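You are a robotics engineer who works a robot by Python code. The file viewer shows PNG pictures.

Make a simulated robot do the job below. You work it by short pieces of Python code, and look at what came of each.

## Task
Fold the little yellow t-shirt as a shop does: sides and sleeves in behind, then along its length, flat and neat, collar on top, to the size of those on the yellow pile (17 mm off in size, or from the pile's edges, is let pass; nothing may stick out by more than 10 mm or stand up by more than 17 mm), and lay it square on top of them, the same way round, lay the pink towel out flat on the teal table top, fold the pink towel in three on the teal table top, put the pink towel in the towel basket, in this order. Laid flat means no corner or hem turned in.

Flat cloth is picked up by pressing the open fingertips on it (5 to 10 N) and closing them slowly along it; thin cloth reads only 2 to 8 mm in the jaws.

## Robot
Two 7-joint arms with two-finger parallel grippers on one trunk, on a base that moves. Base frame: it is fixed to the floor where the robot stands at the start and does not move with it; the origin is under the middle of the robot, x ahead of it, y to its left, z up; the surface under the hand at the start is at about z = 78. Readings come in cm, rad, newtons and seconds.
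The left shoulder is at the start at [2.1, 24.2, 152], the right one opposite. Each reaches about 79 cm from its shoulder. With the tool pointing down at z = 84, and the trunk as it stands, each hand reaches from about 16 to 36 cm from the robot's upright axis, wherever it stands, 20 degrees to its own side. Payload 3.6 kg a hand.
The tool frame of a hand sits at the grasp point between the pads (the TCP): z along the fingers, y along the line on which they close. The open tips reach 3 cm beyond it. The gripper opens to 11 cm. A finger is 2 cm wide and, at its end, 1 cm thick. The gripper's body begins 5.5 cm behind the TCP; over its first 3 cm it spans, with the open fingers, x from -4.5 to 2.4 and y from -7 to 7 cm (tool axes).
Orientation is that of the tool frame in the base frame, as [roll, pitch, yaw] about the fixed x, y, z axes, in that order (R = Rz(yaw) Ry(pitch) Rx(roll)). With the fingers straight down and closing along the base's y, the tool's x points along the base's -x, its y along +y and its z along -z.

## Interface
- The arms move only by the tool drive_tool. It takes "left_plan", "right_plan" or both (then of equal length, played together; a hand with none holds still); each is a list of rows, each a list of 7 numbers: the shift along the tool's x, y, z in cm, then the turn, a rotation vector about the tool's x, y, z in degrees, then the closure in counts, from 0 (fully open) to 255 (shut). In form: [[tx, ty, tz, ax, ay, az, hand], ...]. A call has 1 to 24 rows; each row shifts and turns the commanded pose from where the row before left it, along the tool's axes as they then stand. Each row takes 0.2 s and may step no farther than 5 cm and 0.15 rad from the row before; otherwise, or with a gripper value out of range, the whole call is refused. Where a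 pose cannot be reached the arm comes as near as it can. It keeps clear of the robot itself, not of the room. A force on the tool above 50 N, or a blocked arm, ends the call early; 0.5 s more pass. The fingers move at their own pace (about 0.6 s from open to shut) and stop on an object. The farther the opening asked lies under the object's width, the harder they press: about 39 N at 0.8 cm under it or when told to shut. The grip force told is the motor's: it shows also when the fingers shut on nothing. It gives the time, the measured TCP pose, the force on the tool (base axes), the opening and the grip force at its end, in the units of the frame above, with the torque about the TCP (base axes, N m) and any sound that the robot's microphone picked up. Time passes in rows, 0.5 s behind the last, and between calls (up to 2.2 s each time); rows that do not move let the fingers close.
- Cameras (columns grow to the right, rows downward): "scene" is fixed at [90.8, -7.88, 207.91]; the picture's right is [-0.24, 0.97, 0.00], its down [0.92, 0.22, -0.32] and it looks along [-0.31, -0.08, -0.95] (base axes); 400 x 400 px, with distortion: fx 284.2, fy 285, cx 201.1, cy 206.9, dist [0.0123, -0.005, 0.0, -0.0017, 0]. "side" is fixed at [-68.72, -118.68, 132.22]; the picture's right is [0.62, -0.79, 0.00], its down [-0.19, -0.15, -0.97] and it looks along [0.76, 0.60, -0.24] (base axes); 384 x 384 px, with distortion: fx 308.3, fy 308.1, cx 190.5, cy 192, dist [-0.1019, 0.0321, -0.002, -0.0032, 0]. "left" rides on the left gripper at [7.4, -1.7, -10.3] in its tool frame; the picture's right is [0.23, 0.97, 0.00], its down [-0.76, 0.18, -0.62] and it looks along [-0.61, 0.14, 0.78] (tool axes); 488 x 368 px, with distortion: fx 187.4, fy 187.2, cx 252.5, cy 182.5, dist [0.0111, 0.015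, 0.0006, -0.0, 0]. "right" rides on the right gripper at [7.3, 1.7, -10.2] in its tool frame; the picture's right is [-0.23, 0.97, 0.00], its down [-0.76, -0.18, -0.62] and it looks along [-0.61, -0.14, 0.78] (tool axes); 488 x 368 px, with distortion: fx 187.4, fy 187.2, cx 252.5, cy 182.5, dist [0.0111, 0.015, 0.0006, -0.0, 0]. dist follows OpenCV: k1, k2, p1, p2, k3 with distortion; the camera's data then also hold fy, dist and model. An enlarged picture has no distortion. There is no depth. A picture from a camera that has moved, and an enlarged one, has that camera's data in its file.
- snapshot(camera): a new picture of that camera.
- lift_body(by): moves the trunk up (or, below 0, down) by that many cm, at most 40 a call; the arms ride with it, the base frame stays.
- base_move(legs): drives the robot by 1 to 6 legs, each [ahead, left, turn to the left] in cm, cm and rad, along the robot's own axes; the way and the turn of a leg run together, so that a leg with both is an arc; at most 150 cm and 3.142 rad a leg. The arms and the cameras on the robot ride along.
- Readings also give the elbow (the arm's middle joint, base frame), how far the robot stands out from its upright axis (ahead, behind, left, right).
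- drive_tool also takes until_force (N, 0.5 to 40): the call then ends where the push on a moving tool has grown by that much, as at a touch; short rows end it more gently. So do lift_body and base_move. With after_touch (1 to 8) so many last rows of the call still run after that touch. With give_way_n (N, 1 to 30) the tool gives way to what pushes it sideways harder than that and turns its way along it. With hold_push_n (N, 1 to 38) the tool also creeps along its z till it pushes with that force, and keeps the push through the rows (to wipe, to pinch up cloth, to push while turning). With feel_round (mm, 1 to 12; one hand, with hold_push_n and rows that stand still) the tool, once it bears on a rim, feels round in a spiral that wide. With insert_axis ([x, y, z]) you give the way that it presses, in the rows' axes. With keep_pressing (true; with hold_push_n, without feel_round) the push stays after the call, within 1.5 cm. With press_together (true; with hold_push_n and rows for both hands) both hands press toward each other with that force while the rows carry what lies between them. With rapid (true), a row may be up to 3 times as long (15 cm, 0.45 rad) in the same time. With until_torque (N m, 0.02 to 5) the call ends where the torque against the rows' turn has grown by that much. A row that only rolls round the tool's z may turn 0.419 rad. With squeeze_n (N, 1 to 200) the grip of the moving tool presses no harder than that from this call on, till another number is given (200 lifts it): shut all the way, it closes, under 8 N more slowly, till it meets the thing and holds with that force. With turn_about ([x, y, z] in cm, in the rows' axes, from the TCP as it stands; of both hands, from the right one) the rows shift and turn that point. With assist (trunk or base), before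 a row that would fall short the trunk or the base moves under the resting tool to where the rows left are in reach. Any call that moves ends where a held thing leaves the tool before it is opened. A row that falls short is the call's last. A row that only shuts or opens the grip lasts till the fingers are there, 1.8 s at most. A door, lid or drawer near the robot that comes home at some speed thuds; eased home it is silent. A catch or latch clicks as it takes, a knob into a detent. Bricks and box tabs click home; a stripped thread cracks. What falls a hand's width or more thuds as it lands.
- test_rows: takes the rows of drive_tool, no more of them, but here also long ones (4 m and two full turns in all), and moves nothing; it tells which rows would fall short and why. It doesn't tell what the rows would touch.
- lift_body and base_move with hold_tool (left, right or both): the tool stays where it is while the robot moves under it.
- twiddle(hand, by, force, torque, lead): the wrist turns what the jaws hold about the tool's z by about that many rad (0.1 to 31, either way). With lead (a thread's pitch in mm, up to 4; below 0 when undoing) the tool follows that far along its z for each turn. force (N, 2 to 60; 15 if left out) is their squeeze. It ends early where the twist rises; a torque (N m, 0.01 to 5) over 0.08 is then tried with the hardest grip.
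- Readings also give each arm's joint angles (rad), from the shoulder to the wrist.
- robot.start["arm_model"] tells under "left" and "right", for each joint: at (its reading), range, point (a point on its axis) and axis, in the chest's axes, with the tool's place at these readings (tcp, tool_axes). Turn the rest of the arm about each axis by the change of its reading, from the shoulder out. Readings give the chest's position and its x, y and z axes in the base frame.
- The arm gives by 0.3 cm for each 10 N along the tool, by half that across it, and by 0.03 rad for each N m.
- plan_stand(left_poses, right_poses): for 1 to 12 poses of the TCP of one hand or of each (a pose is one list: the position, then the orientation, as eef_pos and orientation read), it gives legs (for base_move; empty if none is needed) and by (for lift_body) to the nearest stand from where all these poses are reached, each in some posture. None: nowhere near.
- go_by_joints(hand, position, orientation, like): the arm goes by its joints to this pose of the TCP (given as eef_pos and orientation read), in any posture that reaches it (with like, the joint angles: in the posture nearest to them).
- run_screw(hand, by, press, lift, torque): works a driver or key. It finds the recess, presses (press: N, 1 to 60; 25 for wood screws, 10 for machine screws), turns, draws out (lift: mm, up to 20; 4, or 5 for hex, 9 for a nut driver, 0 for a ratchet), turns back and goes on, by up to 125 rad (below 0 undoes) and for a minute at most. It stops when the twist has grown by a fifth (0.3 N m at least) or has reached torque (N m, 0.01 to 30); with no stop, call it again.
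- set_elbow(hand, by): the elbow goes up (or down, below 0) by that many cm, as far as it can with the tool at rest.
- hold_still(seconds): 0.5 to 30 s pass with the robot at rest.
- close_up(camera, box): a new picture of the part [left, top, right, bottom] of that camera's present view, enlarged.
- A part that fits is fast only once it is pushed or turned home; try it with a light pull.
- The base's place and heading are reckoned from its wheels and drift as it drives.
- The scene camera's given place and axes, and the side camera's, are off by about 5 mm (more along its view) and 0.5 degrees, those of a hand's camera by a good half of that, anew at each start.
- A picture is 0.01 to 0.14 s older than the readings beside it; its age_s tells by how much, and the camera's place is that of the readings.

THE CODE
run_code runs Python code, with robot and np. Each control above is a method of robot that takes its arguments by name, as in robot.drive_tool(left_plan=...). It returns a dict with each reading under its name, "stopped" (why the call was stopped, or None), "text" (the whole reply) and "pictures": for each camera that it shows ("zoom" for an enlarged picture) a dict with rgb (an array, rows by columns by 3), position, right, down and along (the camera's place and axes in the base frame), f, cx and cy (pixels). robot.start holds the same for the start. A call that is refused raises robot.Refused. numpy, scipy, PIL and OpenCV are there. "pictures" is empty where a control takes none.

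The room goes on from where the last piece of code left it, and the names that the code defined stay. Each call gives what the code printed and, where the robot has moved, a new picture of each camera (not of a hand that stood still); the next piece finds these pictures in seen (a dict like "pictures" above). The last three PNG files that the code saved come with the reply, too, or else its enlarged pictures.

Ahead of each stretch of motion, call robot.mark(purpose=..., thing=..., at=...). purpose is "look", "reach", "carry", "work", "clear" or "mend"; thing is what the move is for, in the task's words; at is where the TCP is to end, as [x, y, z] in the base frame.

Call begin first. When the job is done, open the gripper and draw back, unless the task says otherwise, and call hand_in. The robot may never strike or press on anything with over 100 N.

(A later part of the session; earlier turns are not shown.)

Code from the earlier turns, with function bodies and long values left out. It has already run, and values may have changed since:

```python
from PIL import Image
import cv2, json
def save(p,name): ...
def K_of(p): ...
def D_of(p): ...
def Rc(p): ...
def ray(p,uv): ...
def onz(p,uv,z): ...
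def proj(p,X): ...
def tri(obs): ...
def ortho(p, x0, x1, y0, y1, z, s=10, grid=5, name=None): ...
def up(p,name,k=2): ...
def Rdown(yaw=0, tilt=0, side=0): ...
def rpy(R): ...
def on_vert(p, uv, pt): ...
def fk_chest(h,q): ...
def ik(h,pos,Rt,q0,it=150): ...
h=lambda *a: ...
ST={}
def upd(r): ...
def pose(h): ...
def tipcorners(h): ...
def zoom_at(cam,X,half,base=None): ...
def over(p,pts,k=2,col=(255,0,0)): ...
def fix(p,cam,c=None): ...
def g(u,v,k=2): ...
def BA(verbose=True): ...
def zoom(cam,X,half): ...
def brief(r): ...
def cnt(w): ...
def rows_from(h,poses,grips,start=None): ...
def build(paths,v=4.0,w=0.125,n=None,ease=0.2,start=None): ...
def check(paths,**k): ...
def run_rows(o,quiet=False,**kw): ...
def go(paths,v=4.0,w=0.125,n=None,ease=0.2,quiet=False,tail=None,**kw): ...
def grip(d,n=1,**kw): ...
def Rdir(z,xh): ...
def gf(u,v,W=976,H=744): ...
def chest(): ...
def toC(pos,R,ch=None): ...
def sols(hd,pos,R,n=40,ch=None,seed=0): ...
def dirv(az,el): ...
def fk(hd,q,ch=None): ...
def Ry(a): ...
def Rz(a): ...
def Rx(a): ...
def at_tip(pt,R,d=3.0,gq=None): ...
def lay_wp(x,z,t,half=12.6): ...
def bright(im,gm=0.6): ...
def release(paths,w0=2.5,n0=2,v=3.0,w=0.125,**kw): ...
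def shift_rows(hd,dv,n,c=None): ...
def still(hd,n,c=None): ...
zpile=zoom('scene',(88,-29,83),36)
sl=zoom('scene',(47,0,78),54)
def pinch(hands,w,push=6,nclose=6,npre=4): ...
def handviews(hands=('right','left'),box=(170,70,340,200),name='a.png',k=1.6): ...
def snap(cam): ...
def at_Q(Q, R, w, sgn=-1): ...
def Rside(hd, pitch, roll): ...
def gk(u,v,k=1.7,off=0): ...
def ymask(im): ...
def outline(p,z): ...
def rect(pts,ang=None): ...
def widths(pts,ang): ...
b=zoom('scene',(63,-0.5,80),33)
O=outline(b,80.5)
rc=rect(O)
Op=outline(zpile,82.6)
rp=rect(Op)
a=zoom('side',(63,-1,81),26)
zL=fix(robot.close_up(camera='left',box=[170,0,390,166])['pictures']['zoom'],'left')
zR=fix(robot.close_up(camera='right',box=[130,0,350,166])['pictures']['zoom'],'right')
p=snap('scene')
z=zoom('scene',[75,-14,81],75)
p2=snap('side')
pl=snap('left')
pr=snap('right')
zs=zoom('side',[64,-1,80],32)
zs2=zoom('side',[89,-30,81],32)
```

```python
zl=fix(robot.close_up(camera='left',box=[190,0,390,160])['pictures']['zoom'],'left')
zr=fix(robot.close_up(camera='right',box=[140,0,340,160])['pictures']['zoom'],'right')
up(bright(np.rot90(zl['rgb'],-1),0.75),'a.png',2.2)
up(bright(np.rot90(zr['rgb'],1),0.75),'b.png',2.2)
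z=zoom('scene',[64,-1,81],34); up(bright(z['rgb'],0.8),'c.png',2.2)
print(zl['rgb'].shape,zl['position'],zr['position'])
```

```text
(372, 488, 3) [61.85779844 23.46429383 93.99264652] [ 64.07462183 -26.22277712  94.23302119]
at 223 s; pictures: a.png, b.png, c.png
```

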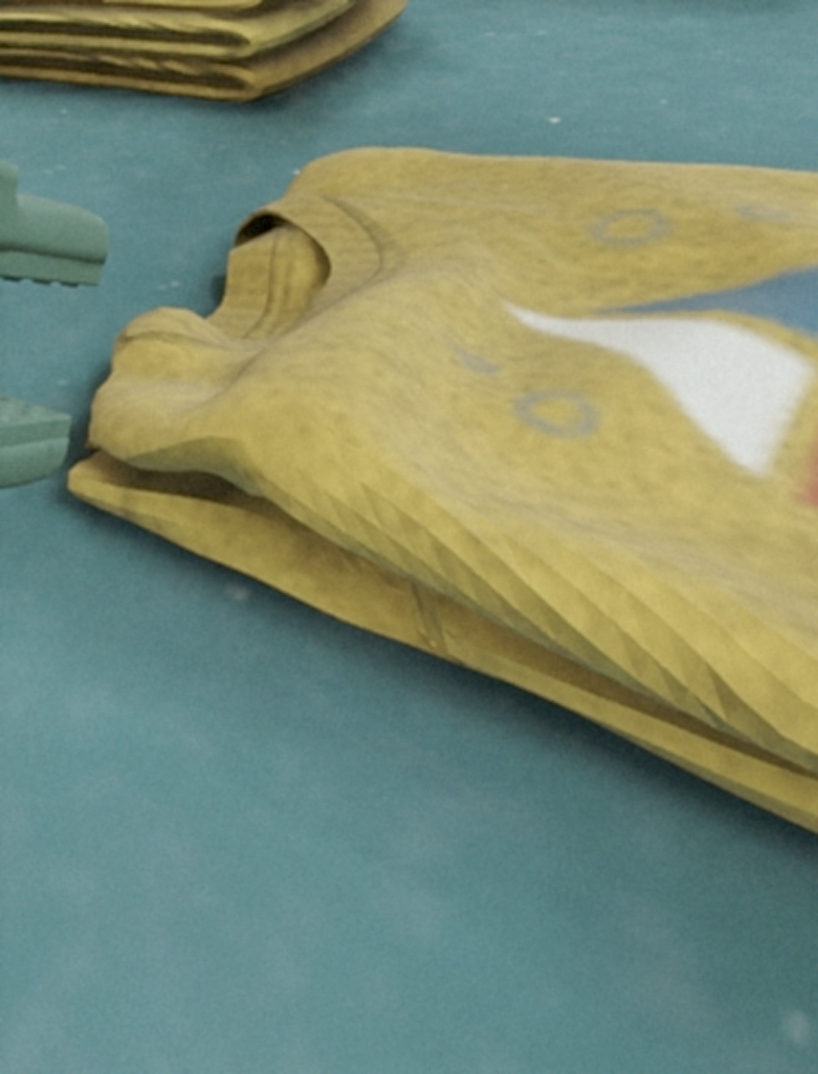

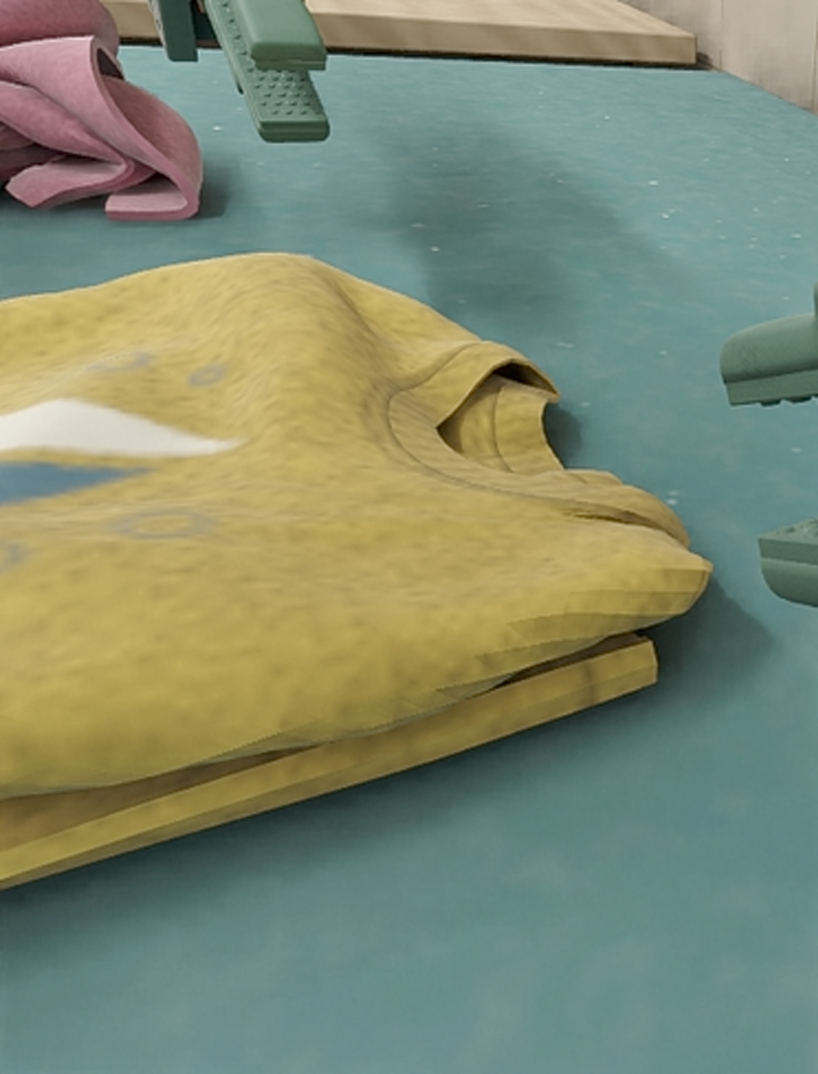

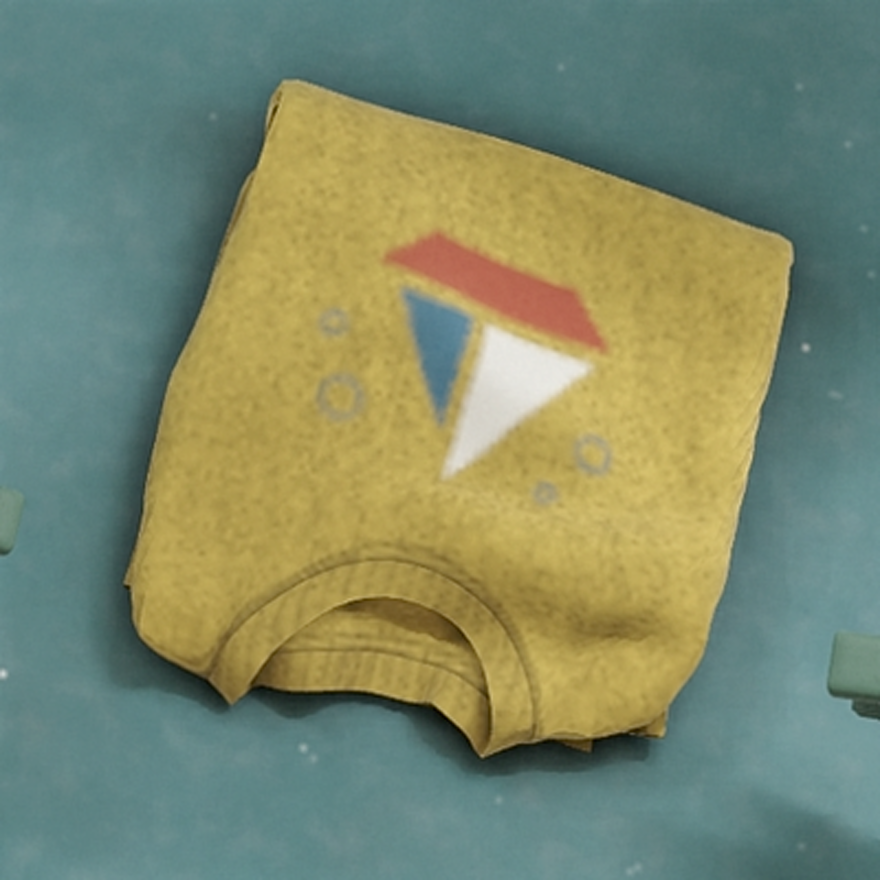

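```python
zp=zoom('scene',[89,-30,82],34); zk=zoom('scene',[64,-1,80],34)
ortho(zp,75,103,-44,-16,82.6,s=34,grid=2,name='a.png')
ortho(zk,50,78,-15,13,80.0,s=34,grid=2,name='b.png')
pts=outline(zk,80.0); print(rect(pts)); 
for a_ in (-3.25,-4.5,-5.5): print(a_,rect(pts,a_),widths(pts,a_))
pp=outline(zp,82.0); print(rect(pp))
zl2=fix(robot.close_up(camera='left',box=[155,70,215,185])['pictures']['zoom'],'left')
up(bright(np.rot90(zl2['rgb'],-1),0.75),'c.png',2.2)
```

```text
(np.float64(-3.25), array([22.04, 20.24]), array([63.61, -0.7 ]))
-3.25 (-3.25, array([22.04, 20.24]), array([63.61, -0.7 ])) [(1.5, np.float64(12.7), np.float64(-6.4), np.float64(19.2)), (4, np.float64(12.9), np.float64(-6.6), np.float64(19.5)), (7, np.float64(12.9), np.float64(-6.8), np.float64(19.6)), (10, np.float64(12.9), np.float64(-6.9), np.float64(19.9)), (13, np.float64(13.0), np.float64(-7.2), np.float64(20.2)), (16, np.float64(12.9), np.float64(-7.0), np.float64(19.8)), (18.5, np.float64(12.2), np.float64(-6.8), np.float64(19.0))]
-4.5 (-4.5, array([22.14, 20.27]), array([63.67, -0.68])) [(1.5, np.float64(13.9), np.float64(-5.3), np.float64(19.2)), (4, np.float64(14.2), np.float64(-5.3), np.float64(19.4)), (7, np.float64(14.2), np.float64(-5.4), np.float64(19.6)), (10, np.float64(14.3), np.float64(-5.5), np.float64(19.8)), (13, np.float64(14.5), np.float64(-5.8), np.float64(20.2)), (16, np.float64(14.3), np.float64(-5.5), np.float64(19.8)), (18.5, np.float64(13.7), np.float64(-5.3), np.float64(19.0))]
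-5.5 (-5.5, array([22.22, 20.28]), array([63.72, -0.66])) [(1.5, np.float64(14.9), np.float64(-4.3), np.float64(19.3)), (4, np.float64(15.1), np.float64(-4.2), np.float64(19.4)), (7, np.float64(15.2), np.float64(-4.4), np.float64(19.6)), (10, np.float64(15.4), np.float64(-4.4), np.float64(19.8)), (13, np.float64(15.6), np.float64(-4.6), np.float64(20.2)), (16, np.float64(15.5), np.float64(-4.4), np.float64(19.9)), (18.5, np.float64(15.0), np.float64(-4.0), np.float64(19.0))]
(np.float64(-2.75), array([22.62, 19.12]), array([ 88.98, -29.81]))
at 223 s; pictures: a.png, b.png, c.png
```

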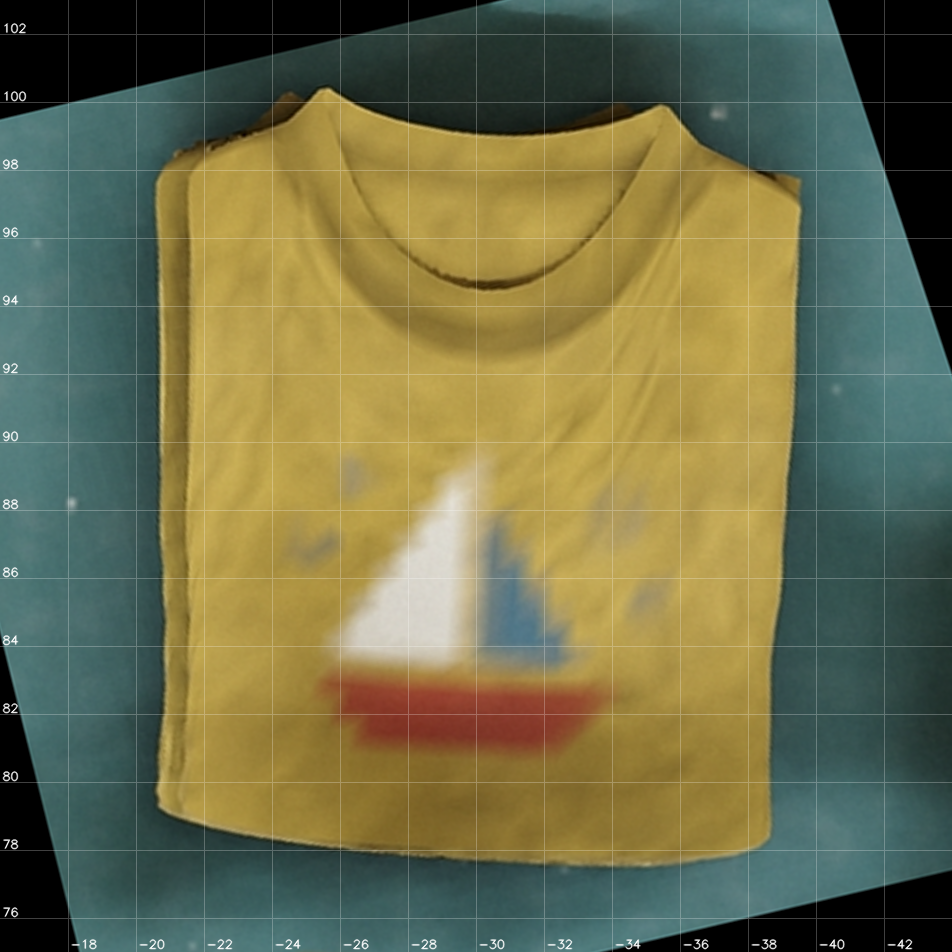

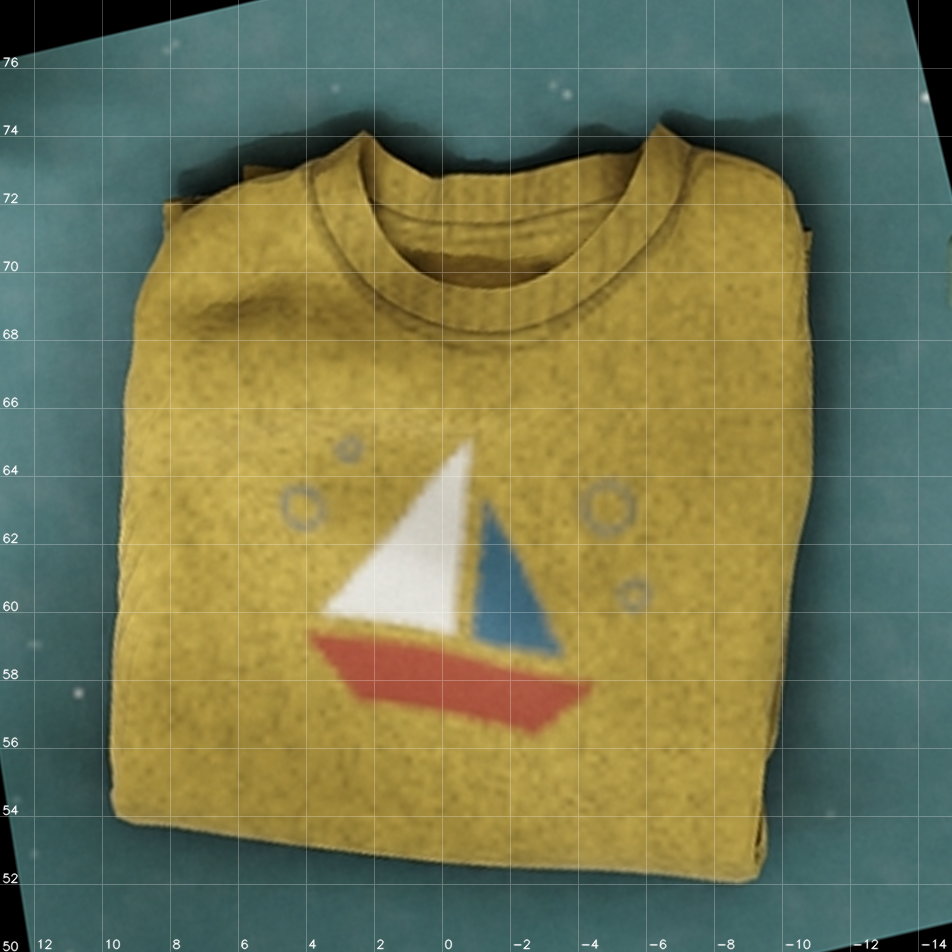

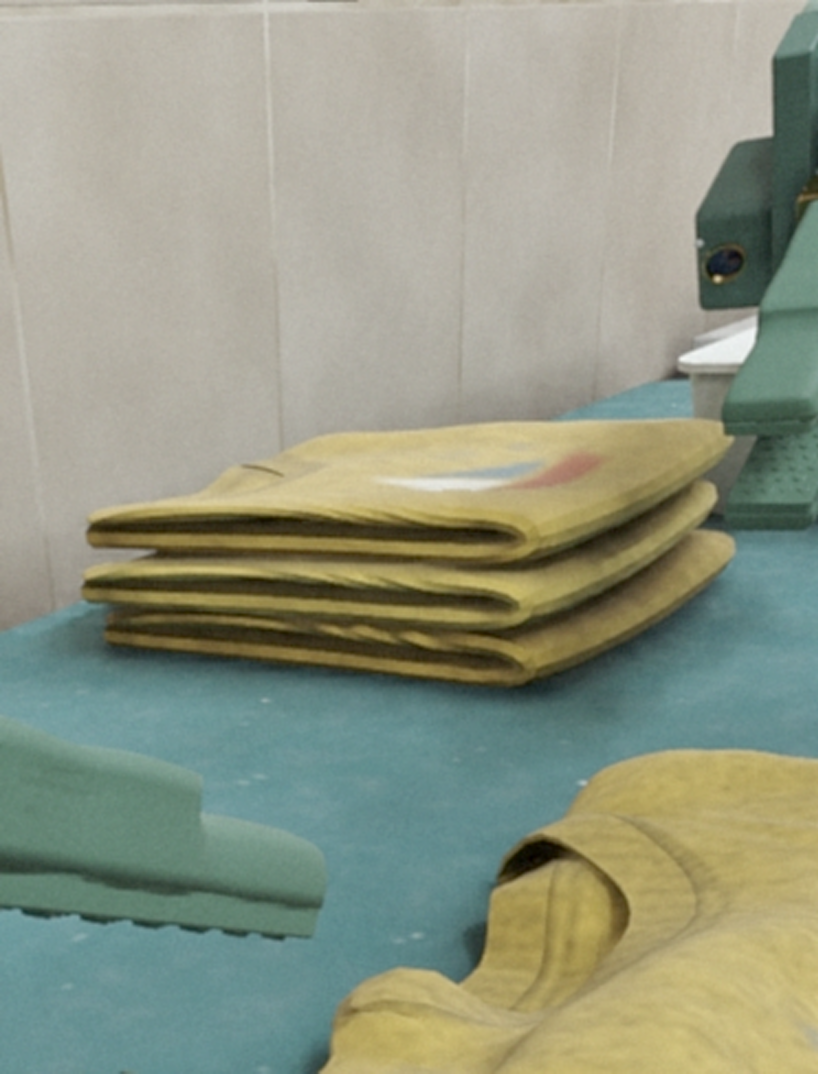

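```python
import os,glob
print(os.getcwd(), sorted((f,int(os.path.getmtime(f))%100000) for f in glob.glob('*')))
G=globals()
pics=[(k,v['rgb'].shape,np.round(v['position'],0).tolist()) for k,v in list(G.items()) if isinstance(v,dict) and 'rgb' in v]
print(pics)
print([k for k,v in list(G.items()) if not k.startswith('_') and not callable(v)])
import linecache
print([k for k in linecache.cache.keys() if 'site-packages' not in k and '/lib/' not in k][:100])
```

```text
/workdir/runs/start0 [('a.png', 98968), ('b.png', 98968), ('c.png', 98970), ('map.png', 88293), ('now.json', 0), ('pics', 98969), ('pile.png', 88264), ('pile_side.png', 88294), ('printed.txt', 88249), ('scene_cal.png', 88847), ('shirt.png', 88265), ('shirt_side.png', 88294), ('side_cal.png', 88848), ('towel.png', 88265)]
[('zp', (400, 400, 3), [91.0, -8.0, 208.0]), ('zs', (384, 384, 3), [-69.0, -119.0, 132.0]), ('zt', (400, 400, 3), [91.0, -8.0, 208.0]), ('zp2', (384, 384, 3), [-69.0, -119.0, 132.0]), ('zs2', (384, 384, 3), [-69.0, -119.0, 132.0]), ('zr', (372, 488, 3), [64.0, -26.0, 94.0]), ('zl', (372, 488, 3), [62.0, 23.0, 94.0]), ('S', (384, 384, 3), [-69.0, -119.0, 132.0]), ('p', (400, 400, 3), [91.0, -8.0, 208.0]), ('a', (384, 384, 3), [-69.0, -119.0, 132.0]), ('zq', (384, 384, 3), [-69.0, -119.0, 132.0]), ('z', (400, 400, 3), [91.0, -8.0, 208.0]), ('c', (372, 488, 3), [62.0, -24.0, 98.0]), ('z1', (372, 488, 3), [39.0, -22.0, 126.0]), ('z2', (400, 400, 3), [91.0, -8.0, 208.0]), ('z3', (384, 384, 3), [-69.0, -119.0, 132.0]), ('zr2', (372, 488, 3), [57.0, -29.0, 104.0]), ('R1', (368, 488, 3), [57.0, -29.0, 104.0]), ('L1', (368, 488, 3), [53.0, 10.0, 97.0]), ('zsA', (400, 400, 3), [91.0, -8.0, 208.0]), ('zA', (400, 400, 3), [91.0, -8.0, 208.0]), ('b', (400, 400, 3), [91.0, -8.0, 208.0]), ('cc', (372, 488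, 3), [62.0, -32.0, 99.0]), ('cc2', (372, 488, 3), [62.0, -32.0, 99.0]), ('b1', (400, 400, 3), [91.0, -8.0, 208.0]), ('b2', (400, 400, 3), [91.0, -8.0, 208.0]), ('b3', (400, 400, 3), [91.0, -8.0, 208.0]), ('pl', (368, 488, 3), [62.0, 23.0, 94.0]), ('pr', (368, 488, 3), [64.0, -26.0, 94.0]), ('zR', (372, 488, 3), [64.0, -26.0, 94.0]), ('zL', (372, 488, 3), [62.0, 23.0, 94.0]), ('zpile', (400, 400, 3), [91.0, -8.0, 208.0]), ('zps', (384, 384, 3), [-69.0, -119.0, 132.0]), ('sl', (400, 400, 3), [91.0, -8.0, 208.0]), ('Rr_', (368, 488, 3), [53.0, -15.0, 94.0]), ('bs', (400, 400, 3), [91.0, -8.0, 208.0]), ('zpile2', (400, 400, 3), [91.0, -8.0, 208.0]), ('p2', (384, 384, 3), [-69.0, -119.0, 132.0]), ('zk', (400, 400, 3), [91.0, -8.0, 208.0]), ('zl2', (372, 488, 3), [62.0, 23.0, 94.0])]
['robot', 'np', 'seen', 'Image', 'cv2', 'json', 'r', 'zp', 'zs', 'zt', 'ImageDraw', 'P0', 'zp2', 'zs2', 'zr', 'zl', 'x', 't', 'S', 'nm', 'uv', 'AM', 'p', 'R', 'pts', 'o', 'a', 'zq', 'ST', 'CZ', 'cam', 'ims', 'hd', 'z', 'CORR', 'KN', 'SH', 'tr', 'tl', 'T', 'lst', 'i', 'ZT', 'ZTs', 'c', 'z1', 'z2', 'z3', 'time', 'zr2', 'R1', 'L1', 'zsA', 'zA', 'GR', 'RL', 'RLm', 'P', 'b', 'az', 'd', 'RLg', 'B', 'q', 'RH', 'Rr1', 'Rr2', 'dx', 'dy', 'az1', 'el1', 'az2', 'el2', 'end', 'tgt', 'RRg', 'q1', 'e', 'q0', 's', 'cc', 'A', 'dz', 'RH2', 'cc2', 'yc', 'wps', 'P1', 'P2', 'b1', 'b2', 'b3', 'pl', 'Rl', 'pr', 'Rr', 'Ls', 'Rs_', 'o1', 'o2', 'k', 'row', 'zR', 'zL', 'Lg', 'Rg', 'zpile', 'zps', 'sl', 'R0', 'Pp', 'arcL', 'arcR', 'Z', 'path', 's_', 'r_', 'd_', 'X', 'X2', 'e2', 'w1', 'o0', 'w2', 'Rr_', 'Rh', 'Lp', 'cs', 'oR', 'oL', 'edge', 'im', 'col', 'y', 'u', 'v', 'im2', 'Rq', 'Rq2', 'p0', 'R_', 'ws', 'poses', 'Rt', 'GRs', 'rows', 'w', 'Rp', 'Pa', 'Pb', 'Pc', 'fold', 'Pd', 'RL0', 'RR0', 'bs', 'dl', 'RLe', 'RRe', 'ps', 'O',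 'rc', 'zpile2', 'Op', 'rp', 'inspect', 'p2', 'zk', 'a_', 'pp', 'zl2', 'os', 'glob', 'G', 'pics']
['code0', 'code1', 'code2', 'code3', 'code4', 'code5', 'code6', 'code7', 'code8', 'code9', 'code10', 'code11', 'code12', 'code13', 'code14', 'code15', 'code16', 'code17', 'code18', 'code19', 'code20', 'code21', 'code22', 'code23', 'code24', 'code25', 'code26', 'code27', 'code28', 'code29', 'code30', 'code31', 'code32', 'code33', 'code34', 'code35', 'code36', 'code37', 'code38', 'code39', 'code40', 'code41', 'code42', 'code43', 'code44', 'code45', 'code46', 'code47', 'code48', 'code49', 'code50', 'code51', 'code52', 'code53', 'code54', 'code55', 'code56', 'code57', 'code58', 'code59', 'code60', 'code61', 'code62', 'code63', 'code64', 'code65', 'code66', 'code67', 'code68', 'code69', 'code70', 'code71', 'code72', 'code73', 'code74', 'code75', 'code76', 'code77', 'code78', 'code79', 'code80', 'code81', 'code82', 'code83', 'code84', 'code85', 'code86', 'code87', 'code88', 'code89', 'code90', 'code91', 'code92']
at 223 s; pictures: none, as the robot has not moved
```

```python
ims=[]
for k in ('sl','bs','b','z2','b3','zsA'):
    ims.append(cv2.resize(G[k]['rgb'],(400,400)))
up(np.vstack([np.hstack(ims[:3]),np.hstack(ims[3:])]),'a.png',1.2)
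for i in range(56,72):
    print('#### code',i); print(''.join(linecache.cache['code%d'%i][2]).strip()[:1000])
```

```text
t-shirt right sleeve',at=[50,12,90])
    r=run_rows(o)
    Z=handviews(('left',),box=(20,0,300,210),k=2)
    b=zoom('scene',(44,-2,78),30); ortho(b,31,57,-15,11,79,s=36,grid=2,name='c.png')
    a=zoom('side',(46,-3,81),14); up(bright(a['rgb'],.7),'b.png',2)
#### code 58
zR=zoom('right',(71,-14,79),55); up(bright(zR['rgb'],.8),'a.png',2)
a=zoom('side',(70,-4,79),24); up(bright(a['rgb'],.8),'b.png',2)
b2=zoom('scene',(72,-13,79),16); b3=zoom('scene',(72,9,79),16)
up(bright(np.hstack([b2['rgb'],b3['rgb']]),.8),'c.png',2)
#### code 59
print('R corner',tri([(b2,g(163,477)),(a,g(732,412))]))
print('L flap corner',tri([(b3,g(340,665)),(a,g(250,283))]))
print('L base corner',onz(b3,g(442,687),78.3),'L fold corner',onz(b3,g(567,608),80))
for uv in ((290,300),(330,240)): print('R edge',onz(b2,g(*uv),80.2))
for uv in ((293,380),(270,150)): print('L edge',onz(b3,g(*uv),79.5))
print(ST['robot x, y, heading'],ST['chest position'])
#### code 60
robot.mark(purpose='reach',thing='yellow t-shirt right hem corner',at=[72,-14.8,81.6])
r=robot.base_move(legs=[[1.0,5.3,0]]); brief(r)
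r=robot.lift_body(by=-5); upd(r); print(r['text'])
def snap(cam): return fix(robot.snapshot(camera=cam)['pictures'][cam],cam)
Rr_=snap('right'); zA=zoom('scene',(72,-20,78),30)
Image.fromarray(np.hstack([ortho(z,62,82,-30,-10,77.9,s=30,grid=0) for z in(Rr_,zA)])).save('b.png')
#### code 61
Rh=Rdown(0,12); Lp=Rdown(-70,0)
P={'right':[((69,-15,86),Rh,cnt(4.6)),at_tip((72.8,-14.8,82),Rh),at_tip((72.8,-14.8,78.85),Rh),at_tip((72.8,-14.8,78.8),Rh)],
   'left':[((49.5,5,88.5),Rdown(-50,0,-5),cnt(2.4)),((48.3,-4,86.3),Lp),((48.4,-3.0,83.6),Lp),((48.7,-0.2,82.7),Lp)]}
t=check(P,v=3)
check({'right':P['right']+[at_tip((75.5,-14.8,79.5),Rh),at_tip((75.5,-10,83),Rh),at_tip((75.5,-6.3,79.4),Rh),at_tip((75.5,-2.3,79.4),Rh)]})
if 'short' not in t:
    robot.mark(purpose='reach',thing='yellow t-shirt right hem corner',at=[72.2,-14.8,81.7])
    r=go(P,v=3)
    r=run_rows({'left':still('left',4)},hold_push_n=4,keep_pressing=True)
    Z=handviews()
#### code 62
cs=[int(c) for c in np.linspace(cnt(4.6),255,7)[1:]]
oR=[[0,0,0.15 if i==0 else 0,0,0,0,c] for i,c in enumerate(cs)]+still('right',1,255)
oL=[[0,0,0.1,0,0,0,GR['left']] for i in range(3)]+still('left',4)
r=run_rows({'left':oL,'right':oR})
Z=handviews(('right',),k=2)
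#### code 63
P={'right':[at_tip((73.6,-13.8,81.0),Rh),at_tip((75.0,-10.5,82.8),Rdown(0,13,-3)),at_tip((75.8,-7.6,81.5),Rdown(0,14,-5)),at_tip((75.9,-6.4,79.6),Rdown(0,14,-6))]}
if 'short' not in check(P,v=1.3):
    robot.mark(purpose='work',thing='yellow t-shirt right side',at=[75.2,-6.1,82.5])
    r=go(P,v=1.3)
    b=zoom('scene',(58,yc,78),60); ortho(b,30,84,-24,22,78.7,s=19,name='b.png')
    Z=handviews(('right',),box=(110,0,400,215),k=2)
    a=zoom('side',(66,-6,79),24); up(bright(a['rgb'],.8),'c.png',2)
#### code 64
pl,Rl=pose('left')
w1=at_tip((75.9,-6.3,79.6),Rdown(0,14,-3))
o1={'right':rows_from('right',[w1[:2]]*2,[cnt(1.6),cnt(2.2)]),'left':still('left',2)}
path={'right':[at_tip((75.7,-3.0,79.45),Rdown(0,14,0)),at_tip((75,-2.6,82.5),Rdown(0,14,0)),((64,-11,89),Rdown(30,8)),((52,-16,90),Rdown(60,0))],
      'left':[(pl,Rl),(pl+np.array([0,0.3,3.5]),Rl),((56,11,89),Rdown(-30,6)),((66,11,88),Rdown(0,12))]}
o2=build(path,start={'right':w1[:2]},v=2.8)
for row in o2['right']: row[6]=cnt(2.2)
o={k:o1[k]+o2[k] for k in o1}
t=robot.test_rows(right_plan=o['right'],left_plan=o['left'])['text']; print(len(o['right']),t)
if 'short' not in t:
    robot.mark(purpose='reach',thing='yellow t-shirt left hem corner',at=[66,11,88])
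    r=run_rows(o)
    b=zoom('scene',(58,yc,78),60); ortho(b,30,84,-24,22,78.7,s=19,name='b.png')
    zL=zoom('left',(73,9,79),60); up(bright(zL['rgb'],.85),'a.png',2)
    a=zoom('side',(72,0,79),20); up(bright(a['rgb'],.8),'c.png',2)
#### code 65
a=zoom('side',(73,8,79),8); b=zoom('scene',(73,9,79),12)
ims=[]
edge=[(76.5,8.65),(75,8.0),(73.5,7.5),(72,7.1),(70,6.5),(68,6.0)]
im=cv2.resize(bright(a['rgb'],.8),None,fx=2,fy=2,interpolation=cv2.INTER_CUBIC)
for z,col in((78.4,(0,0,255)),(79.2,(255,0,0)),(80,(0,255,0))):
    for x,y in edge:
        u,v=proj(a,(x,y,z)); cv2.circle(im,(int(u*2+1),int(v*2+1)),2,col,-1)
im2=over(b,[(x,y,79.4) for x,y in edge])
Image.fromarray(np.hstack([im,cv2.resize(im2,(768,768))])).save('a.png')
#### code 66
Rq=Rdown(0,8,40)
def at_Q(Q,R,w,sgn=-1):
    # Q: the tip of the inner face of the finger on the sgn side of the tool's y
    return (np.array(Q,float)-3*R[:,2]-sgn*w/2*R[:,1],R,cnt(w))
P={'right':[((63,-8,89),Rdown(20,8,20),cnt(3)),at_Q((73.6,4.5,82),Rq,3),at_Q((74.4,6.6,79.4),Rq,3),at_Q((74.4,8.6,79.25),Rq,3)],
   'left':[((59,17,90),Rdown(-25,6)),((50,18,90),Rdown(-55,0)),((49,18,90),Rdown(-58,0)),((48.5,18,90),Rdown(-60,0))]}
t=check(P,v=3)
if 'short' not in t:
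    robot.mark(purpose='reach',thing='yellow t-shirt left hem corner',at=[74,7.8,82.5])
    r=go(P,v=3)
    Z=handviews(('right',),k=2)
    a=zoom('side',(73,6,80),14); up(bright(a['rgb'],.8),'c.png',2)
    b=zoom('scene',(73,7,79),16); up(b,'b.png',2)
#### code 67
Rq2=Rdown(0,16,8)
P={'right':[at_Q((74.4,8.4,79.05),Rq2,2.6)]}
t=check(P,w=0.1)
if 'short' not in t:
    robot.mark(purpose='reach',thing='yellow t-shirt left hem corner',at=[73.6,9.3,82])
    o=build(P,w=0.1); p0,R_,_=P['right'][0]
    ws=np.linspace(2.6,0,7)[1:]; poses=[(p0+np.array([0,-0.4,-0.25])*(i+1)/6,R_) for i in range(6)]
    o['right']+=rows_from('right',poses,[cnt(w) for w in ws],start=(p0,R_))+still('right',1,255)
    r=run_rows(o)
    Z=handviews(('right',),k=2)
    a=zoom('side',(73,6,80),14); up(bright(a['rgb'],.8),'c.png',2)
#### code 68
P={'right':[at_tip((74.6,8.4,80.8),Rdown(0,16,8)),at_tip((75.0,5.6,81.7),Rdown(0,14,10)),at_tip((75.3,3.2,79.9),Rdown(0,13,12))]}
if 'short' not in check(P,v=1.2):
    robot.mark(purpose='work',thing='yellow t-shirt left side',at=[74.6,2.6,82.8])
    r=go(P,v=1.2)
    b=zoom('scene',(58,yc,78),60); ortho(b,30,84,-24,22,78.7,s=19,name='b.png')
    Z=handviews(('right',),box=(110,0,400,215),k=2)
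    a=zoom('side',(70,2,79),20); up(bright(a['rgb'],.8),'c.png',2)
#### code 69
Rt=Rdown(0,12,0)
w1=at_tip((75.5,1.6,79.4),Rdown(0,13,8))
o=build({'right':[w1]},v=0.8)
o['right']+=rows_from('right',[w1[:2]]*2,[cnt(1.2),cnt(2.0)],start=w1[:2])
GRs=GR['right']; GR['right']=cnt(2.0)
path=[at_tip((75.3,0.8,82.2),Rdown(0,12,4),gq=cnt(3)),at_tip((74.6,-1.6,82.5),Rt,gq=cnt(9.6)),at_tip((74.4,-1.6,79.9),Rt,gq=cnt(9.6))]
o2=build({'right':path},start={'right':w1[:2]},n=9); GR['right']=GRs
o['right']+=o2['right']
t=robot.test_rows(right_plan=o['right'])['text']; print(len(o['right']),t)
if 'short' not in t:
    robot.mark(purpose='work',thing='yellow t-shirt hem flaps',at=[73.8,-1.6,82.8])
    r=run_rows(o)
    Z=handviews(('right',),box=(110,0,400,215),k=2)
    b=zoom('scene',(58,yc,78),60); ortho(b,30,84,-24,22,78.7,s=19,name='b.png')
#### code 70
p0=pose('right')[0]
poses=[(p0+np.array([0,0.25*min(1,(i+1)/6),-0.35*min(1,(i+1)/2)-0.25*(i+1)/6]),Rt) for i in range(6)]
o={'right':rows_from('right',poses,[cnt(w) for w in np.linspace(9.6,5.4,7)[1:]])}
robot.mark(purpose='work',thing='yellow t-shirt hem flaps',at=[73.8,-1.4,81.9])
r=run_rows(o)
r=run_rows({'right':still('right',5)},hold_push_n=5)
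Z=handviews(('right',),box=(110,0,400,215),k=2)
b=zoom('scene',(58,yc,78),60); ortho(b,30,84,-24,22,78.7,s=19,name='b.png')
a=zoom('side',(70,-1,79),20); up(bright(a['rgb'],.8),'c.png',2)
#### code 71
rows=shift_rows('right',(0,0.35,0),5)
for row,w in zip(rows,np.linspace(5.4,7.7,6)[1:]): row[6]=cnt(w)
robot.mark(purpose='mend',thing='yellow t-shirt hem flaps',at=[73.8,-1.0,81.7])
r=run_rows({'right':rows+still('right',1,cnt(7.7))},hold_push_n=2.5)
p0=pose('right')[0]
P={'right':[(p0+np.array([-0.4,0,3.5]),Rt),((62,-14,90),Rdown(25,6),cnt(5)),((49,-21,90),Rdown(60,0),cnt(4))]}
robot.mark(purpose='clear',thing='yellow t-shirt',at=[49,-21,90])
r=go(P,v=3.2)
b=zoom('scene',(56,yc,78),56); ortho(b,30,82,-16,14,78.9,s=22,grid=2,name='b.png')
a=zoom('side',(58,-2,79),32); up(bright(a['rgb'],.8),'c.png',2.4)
at 223 s; pictures: a.png
```

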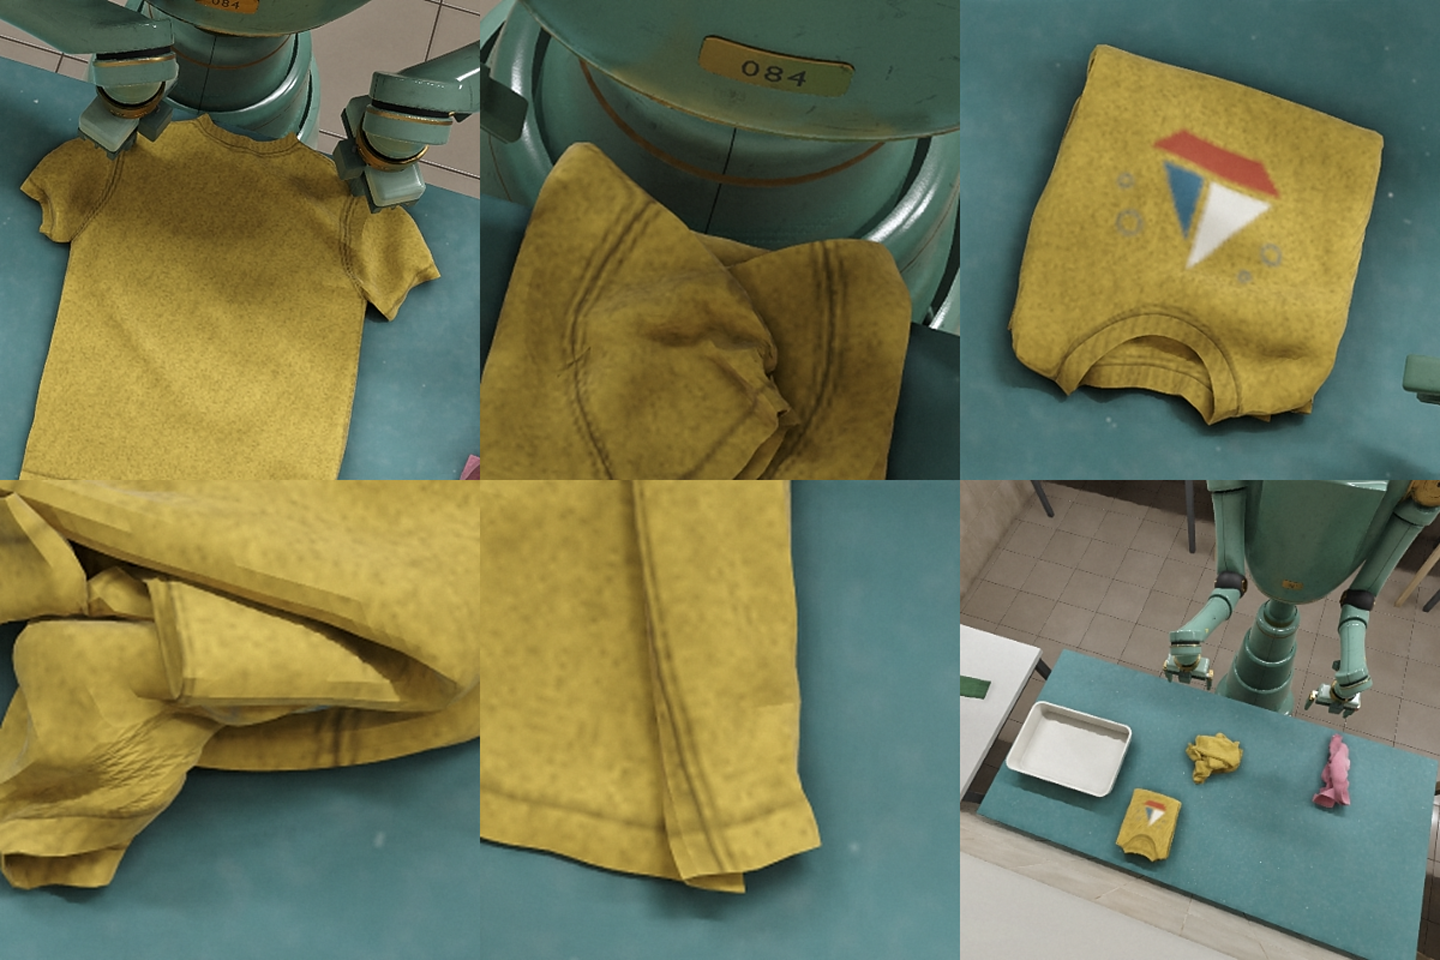

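```python
print(open('pics/432_zoom.json').read()[:700])
def loadpic(n):
    f=glob.glob('pics/%03d_*.png'%n)[0]; d=json.load(open(f[:-4]+'.json')); d['rgb']=np.array(Image.open(f).convert('RGB')); return d,f
L=[]
for f in sorted(glob.glob('pics/*_zoom.json')):
    d=json.load(open(f)); n=int(os.path.basename(f)[:3])
    if n>300 and abs(d['position'][2]-207.91)<0.5 or (n>300 and abs(d['position'][2]-2.0791)<0.01): L.append(n)
print(L)
th=[]
for n in L[-40:]:
    im=cv2.resize(loadpic(n)[0]['rgb'],(190,190)); cv2.putText(im,str(n),(4,18),cv2.FONT_HERSHEY_SIMPLEX,.6,(255,255,255),2); th.append(im)
while len(th)%8: th.append(np.zeros_like(th[0]))
Image.fromarray(np.vstack([np.hstack(th[i:i+8]) for i in range(0,len(th),8)])).save('a.png')
```

```text
{"position": [90.8, -7.88, 207.91], "right": [-0.2363, 0.9717, 0.0], "down": [0.9199, 0.2237, -0.3221], "along": [-0.313, -0.0761, -0.9467], "f": 1894.8, "cx": -92.8, "cy": 298.9, "age_s": 0.129}
[313, 321, 330, 337, 348, 357, 363, 370, 382, 391, 396, 415, 424, 432, 441, 444, 449, 458, 467, 476, 483, 490, 501, 503, 505]
at 223 s; pictures: a.png
```

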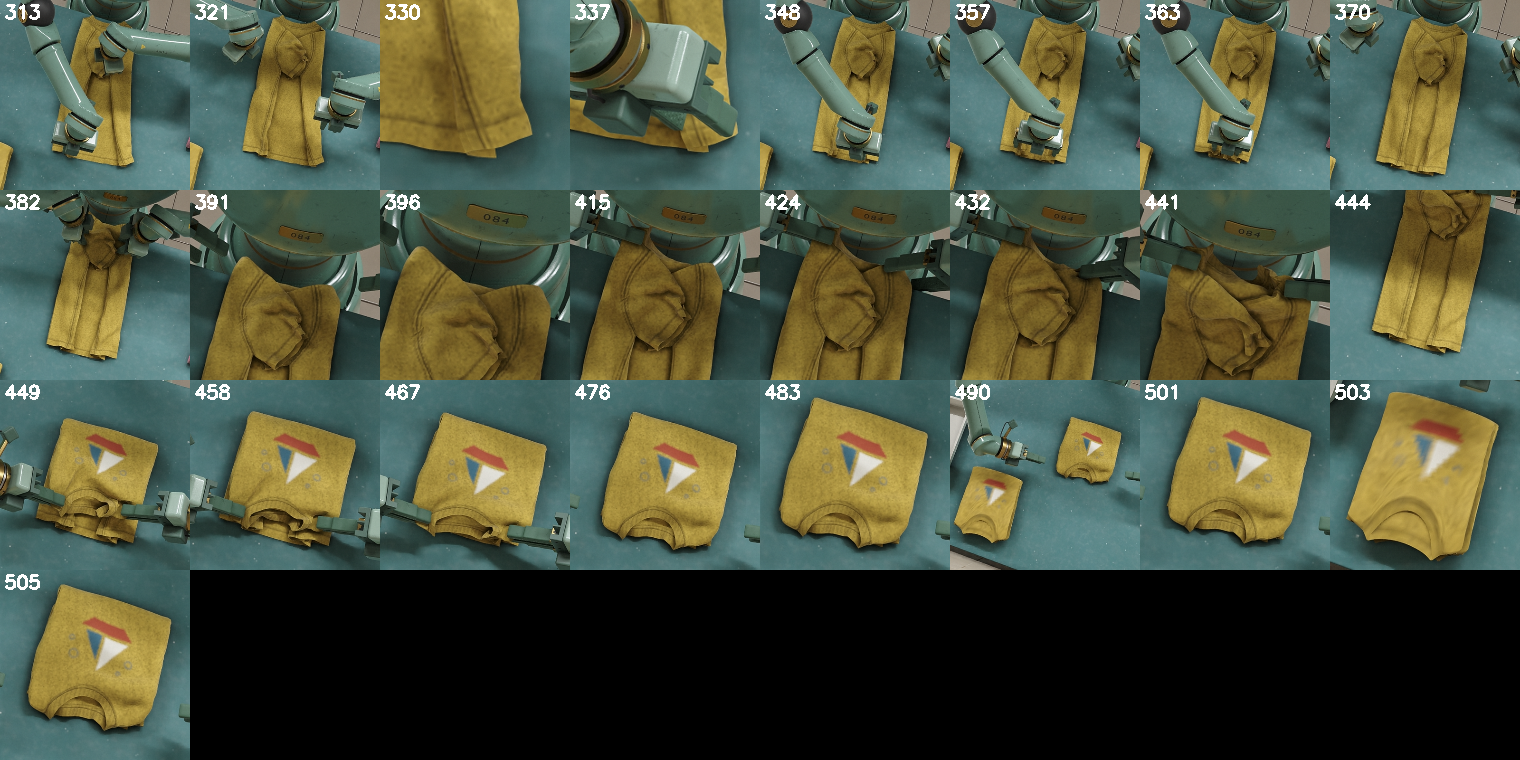

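```python
def lp(n,cam):
    d,f=loadpic(n); return fix(d,cam)
b370=lp(370,'scene'); ortho(b370,30,82,-16,14,79,s=21,grid=2,name='a.png')
O=outline(b370,79.0)
for x in range(38,77,3):
    s=O[np.abs(O[:,0]-x)<0.3]; print(x,s[:,1].max().round(1),s[:,1].min().round(1),np.ptp(s[:,1]).round(1))
print([ (n,loadpic(n)[1]) for n in range(366,375)])
up(bright(loadpic(372)[0]['rgb'],.8),'b.png',2.4)
ortho(sl,30,82,-32,30,78.3,s=16,grid=5,name='c.png')
```

```text
38 7.0 -9.8 16.8
41 7.3 -10.3 17.5
44 7.4 -10.5 18.0
47 7.5 -10.7 18.2
50 7.5 -10.8 18.3
53 7.7 -11.0 18.8
56 7.7 -11.0 18.7
59 7.5 -10.8 18.3
62 7.5 -10.9 18.4
65 7.4 -10.9 18.3
68 7.4 -10.9 18.3
71 7.5 -10.9 18.4
74 7.5 -10.8 18.3
Traceback (most recent call last):
  File "code97", line 8, in <module>
    print([ (n,loadpic(n)[1]) for n in range(366,375)])
               ~~~~~~~^^^
  File "code96", line 4, in loadpic
    f=glob.glob('pics/%03d_*.png'%n)[0]; d=json.load(open(f[:-4]+'.json')); d['rgb']=np.array(Image.open(f).convert('RGB')); return d,f
      ~~~~~~~~~~~~~~~~~~~~~~~~~~~~~~^^^
IndexError: list index out of range
at 223 s; pictures: a.png
```

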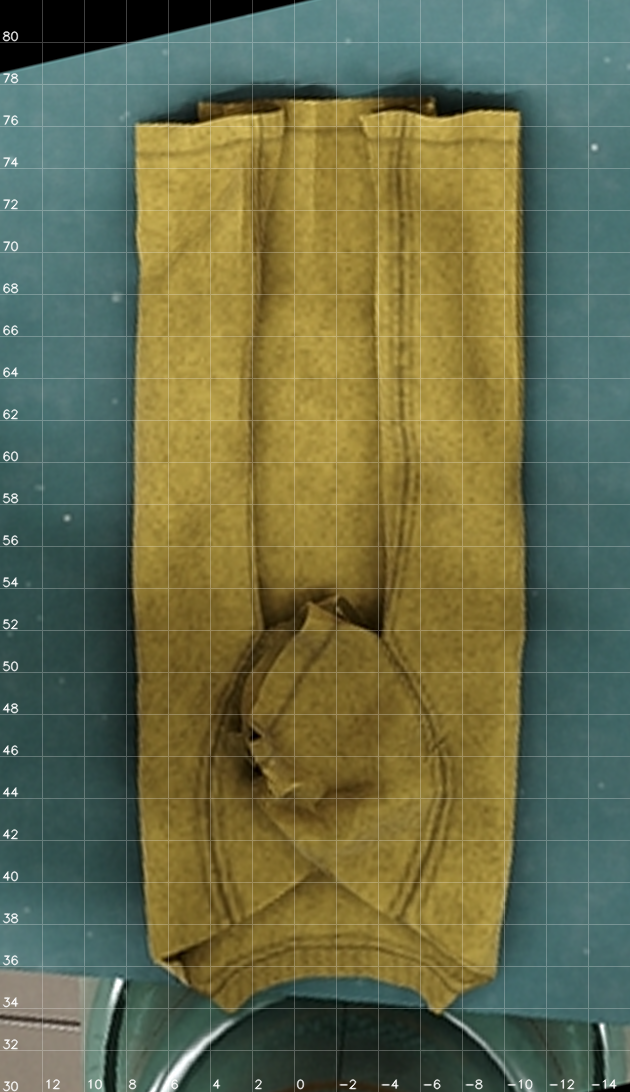

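```python
def ony(p,uv,y):
    X1=onz(p,uv,70.0); C=np.array(p['position']); d=X1-C; return C+d*(y-C[1])/d[1]
fl=lambda c,r_:(r_/2.2,371-c/2.2); fr=lambda c,r_:(487-r_/2.2,c/2.2)
print('left top half underside')
for (c,r_),y in zip([(100,450),(160,470),(230,480),(300,525),(400,575),(560,650),(700,725),(815,775)],[7.6,8.2,8.7,9.0,9.1,9.2,9.2,9.3]): print(ony(zl,fl(c,r_),y).round(2))
print('left bottom half foot'); print(onz(zl,np.array([fl(*q) for q in[(70,490),(240,570),(450,665),(815,830)]]),78.2).round(2))
print(ony(zl,fl(75,465),8.0).round(2))
print('right top half underside')
for (c,r_),y in zip([(710,575),(650,630),(500,685),(300,748),(100,790),(0,797)],[-9.8,-10.3,-10.6,-10.7,-10.6,-10.3]): print(ony(zr,fr(c,r_),y).round(2))
print('right bottom half foot'); print(onz(zr,np.array([fr(*q) for q in[(657,683),(400,775),(0,888)]]),78.2).round(2)); print(ony(zr,fr(650,640),-10.5).round(2))
```

```text
left top half underside
[70.87  7.6  80.38]
[69.14  8.2  80.88]
[67.48  8.7  81.61]
[66.05  9.   81.34]
[64.31  9.1  81.05]
[61.92  9.2  80.72]
[60.07  9.2  80.22]
[58.77  9.3  80.16]
left bottom half foot
[[72.16  6.86 78.2 ]
 [67.65  7.44 78.2 ]
 [63.45  7.88 78.2 ]
 [58.31  8.42 78.2 ]]
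[71.29  8.   80.07]
right top half underside
[73.29 -9.8  80.31]
[ 71.57 -10.3   79.75]
[ 68.28 -10.6   79.94]
[ 64.89 -10.7   80.17]
[ 62.27 -10.6   80.6 ]
[ 61.16 -10.3   80.84]
right bottom half foot
[[ 71.69 -10.37  78.2 ]
 [ 66.37 -10.22  78.2 ]
 [ 60.53  -9.4   78.2 ]]
[ 71.47 -10.5   79.65]
at 223 s; pictures: none, as the robot has not moved
```

```python
def at_low(hd,pt,pitch,roll,w):
    # pt: the middle of the lower finger's tip, for a hand that points sideways
    R=Rside(hd,pitch,roll); n=R[:,1]*np.sign(R[2,1])
    return (np.array(pt,float)+(w/2+0.5)*n-3*R[:,2],R,cnt(w))
P={'left':[at_low('left',(67.5,12.2,81.8),26,180,3.0),at_low('left',(66.5,10.4,80.4),25,180,3.2)],
   'right':[at_low('right',(65.5,-13.8,81.2),26,180,3.0),at_low('right',(63.2,-11.7,79.8),25,180,3.2)]}
if 'short' not in check(P,v=2):
    robot.mark(purpose='mend',thing='yellow t-shirt sides',at=[66.5,12.2,83.6])
    r=go(P,v=2)
    Z=handviews(box=(130,30,390,226),k=1.7)
    a=zoom('side',(63,-8,80),16); up(bright(a['rgb'],.8),'c.png',2)
```

```text
7 rows: every row is in reach
  > left joints allow a turn about the tool's z of: [5.585, -1.047] | right joints allow a turn about the tool's z of: [1.222, -5.585]
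stopped=None t=224.7
 left [66.56, 12.25, 83.52] rpy [-115.0, 0.0, 180.0] F [0.3, 0.3, 0.3] w 3.15 gf 0.1
 right [63.22, -13.55, 83.03] rpy [115.0, -0.0, -180.0] F [-0.8, -0.3, 0.3] w 3.17 gf 0.1
at 225 s; pictures: scene, right, left, side, a.png, c.png
```

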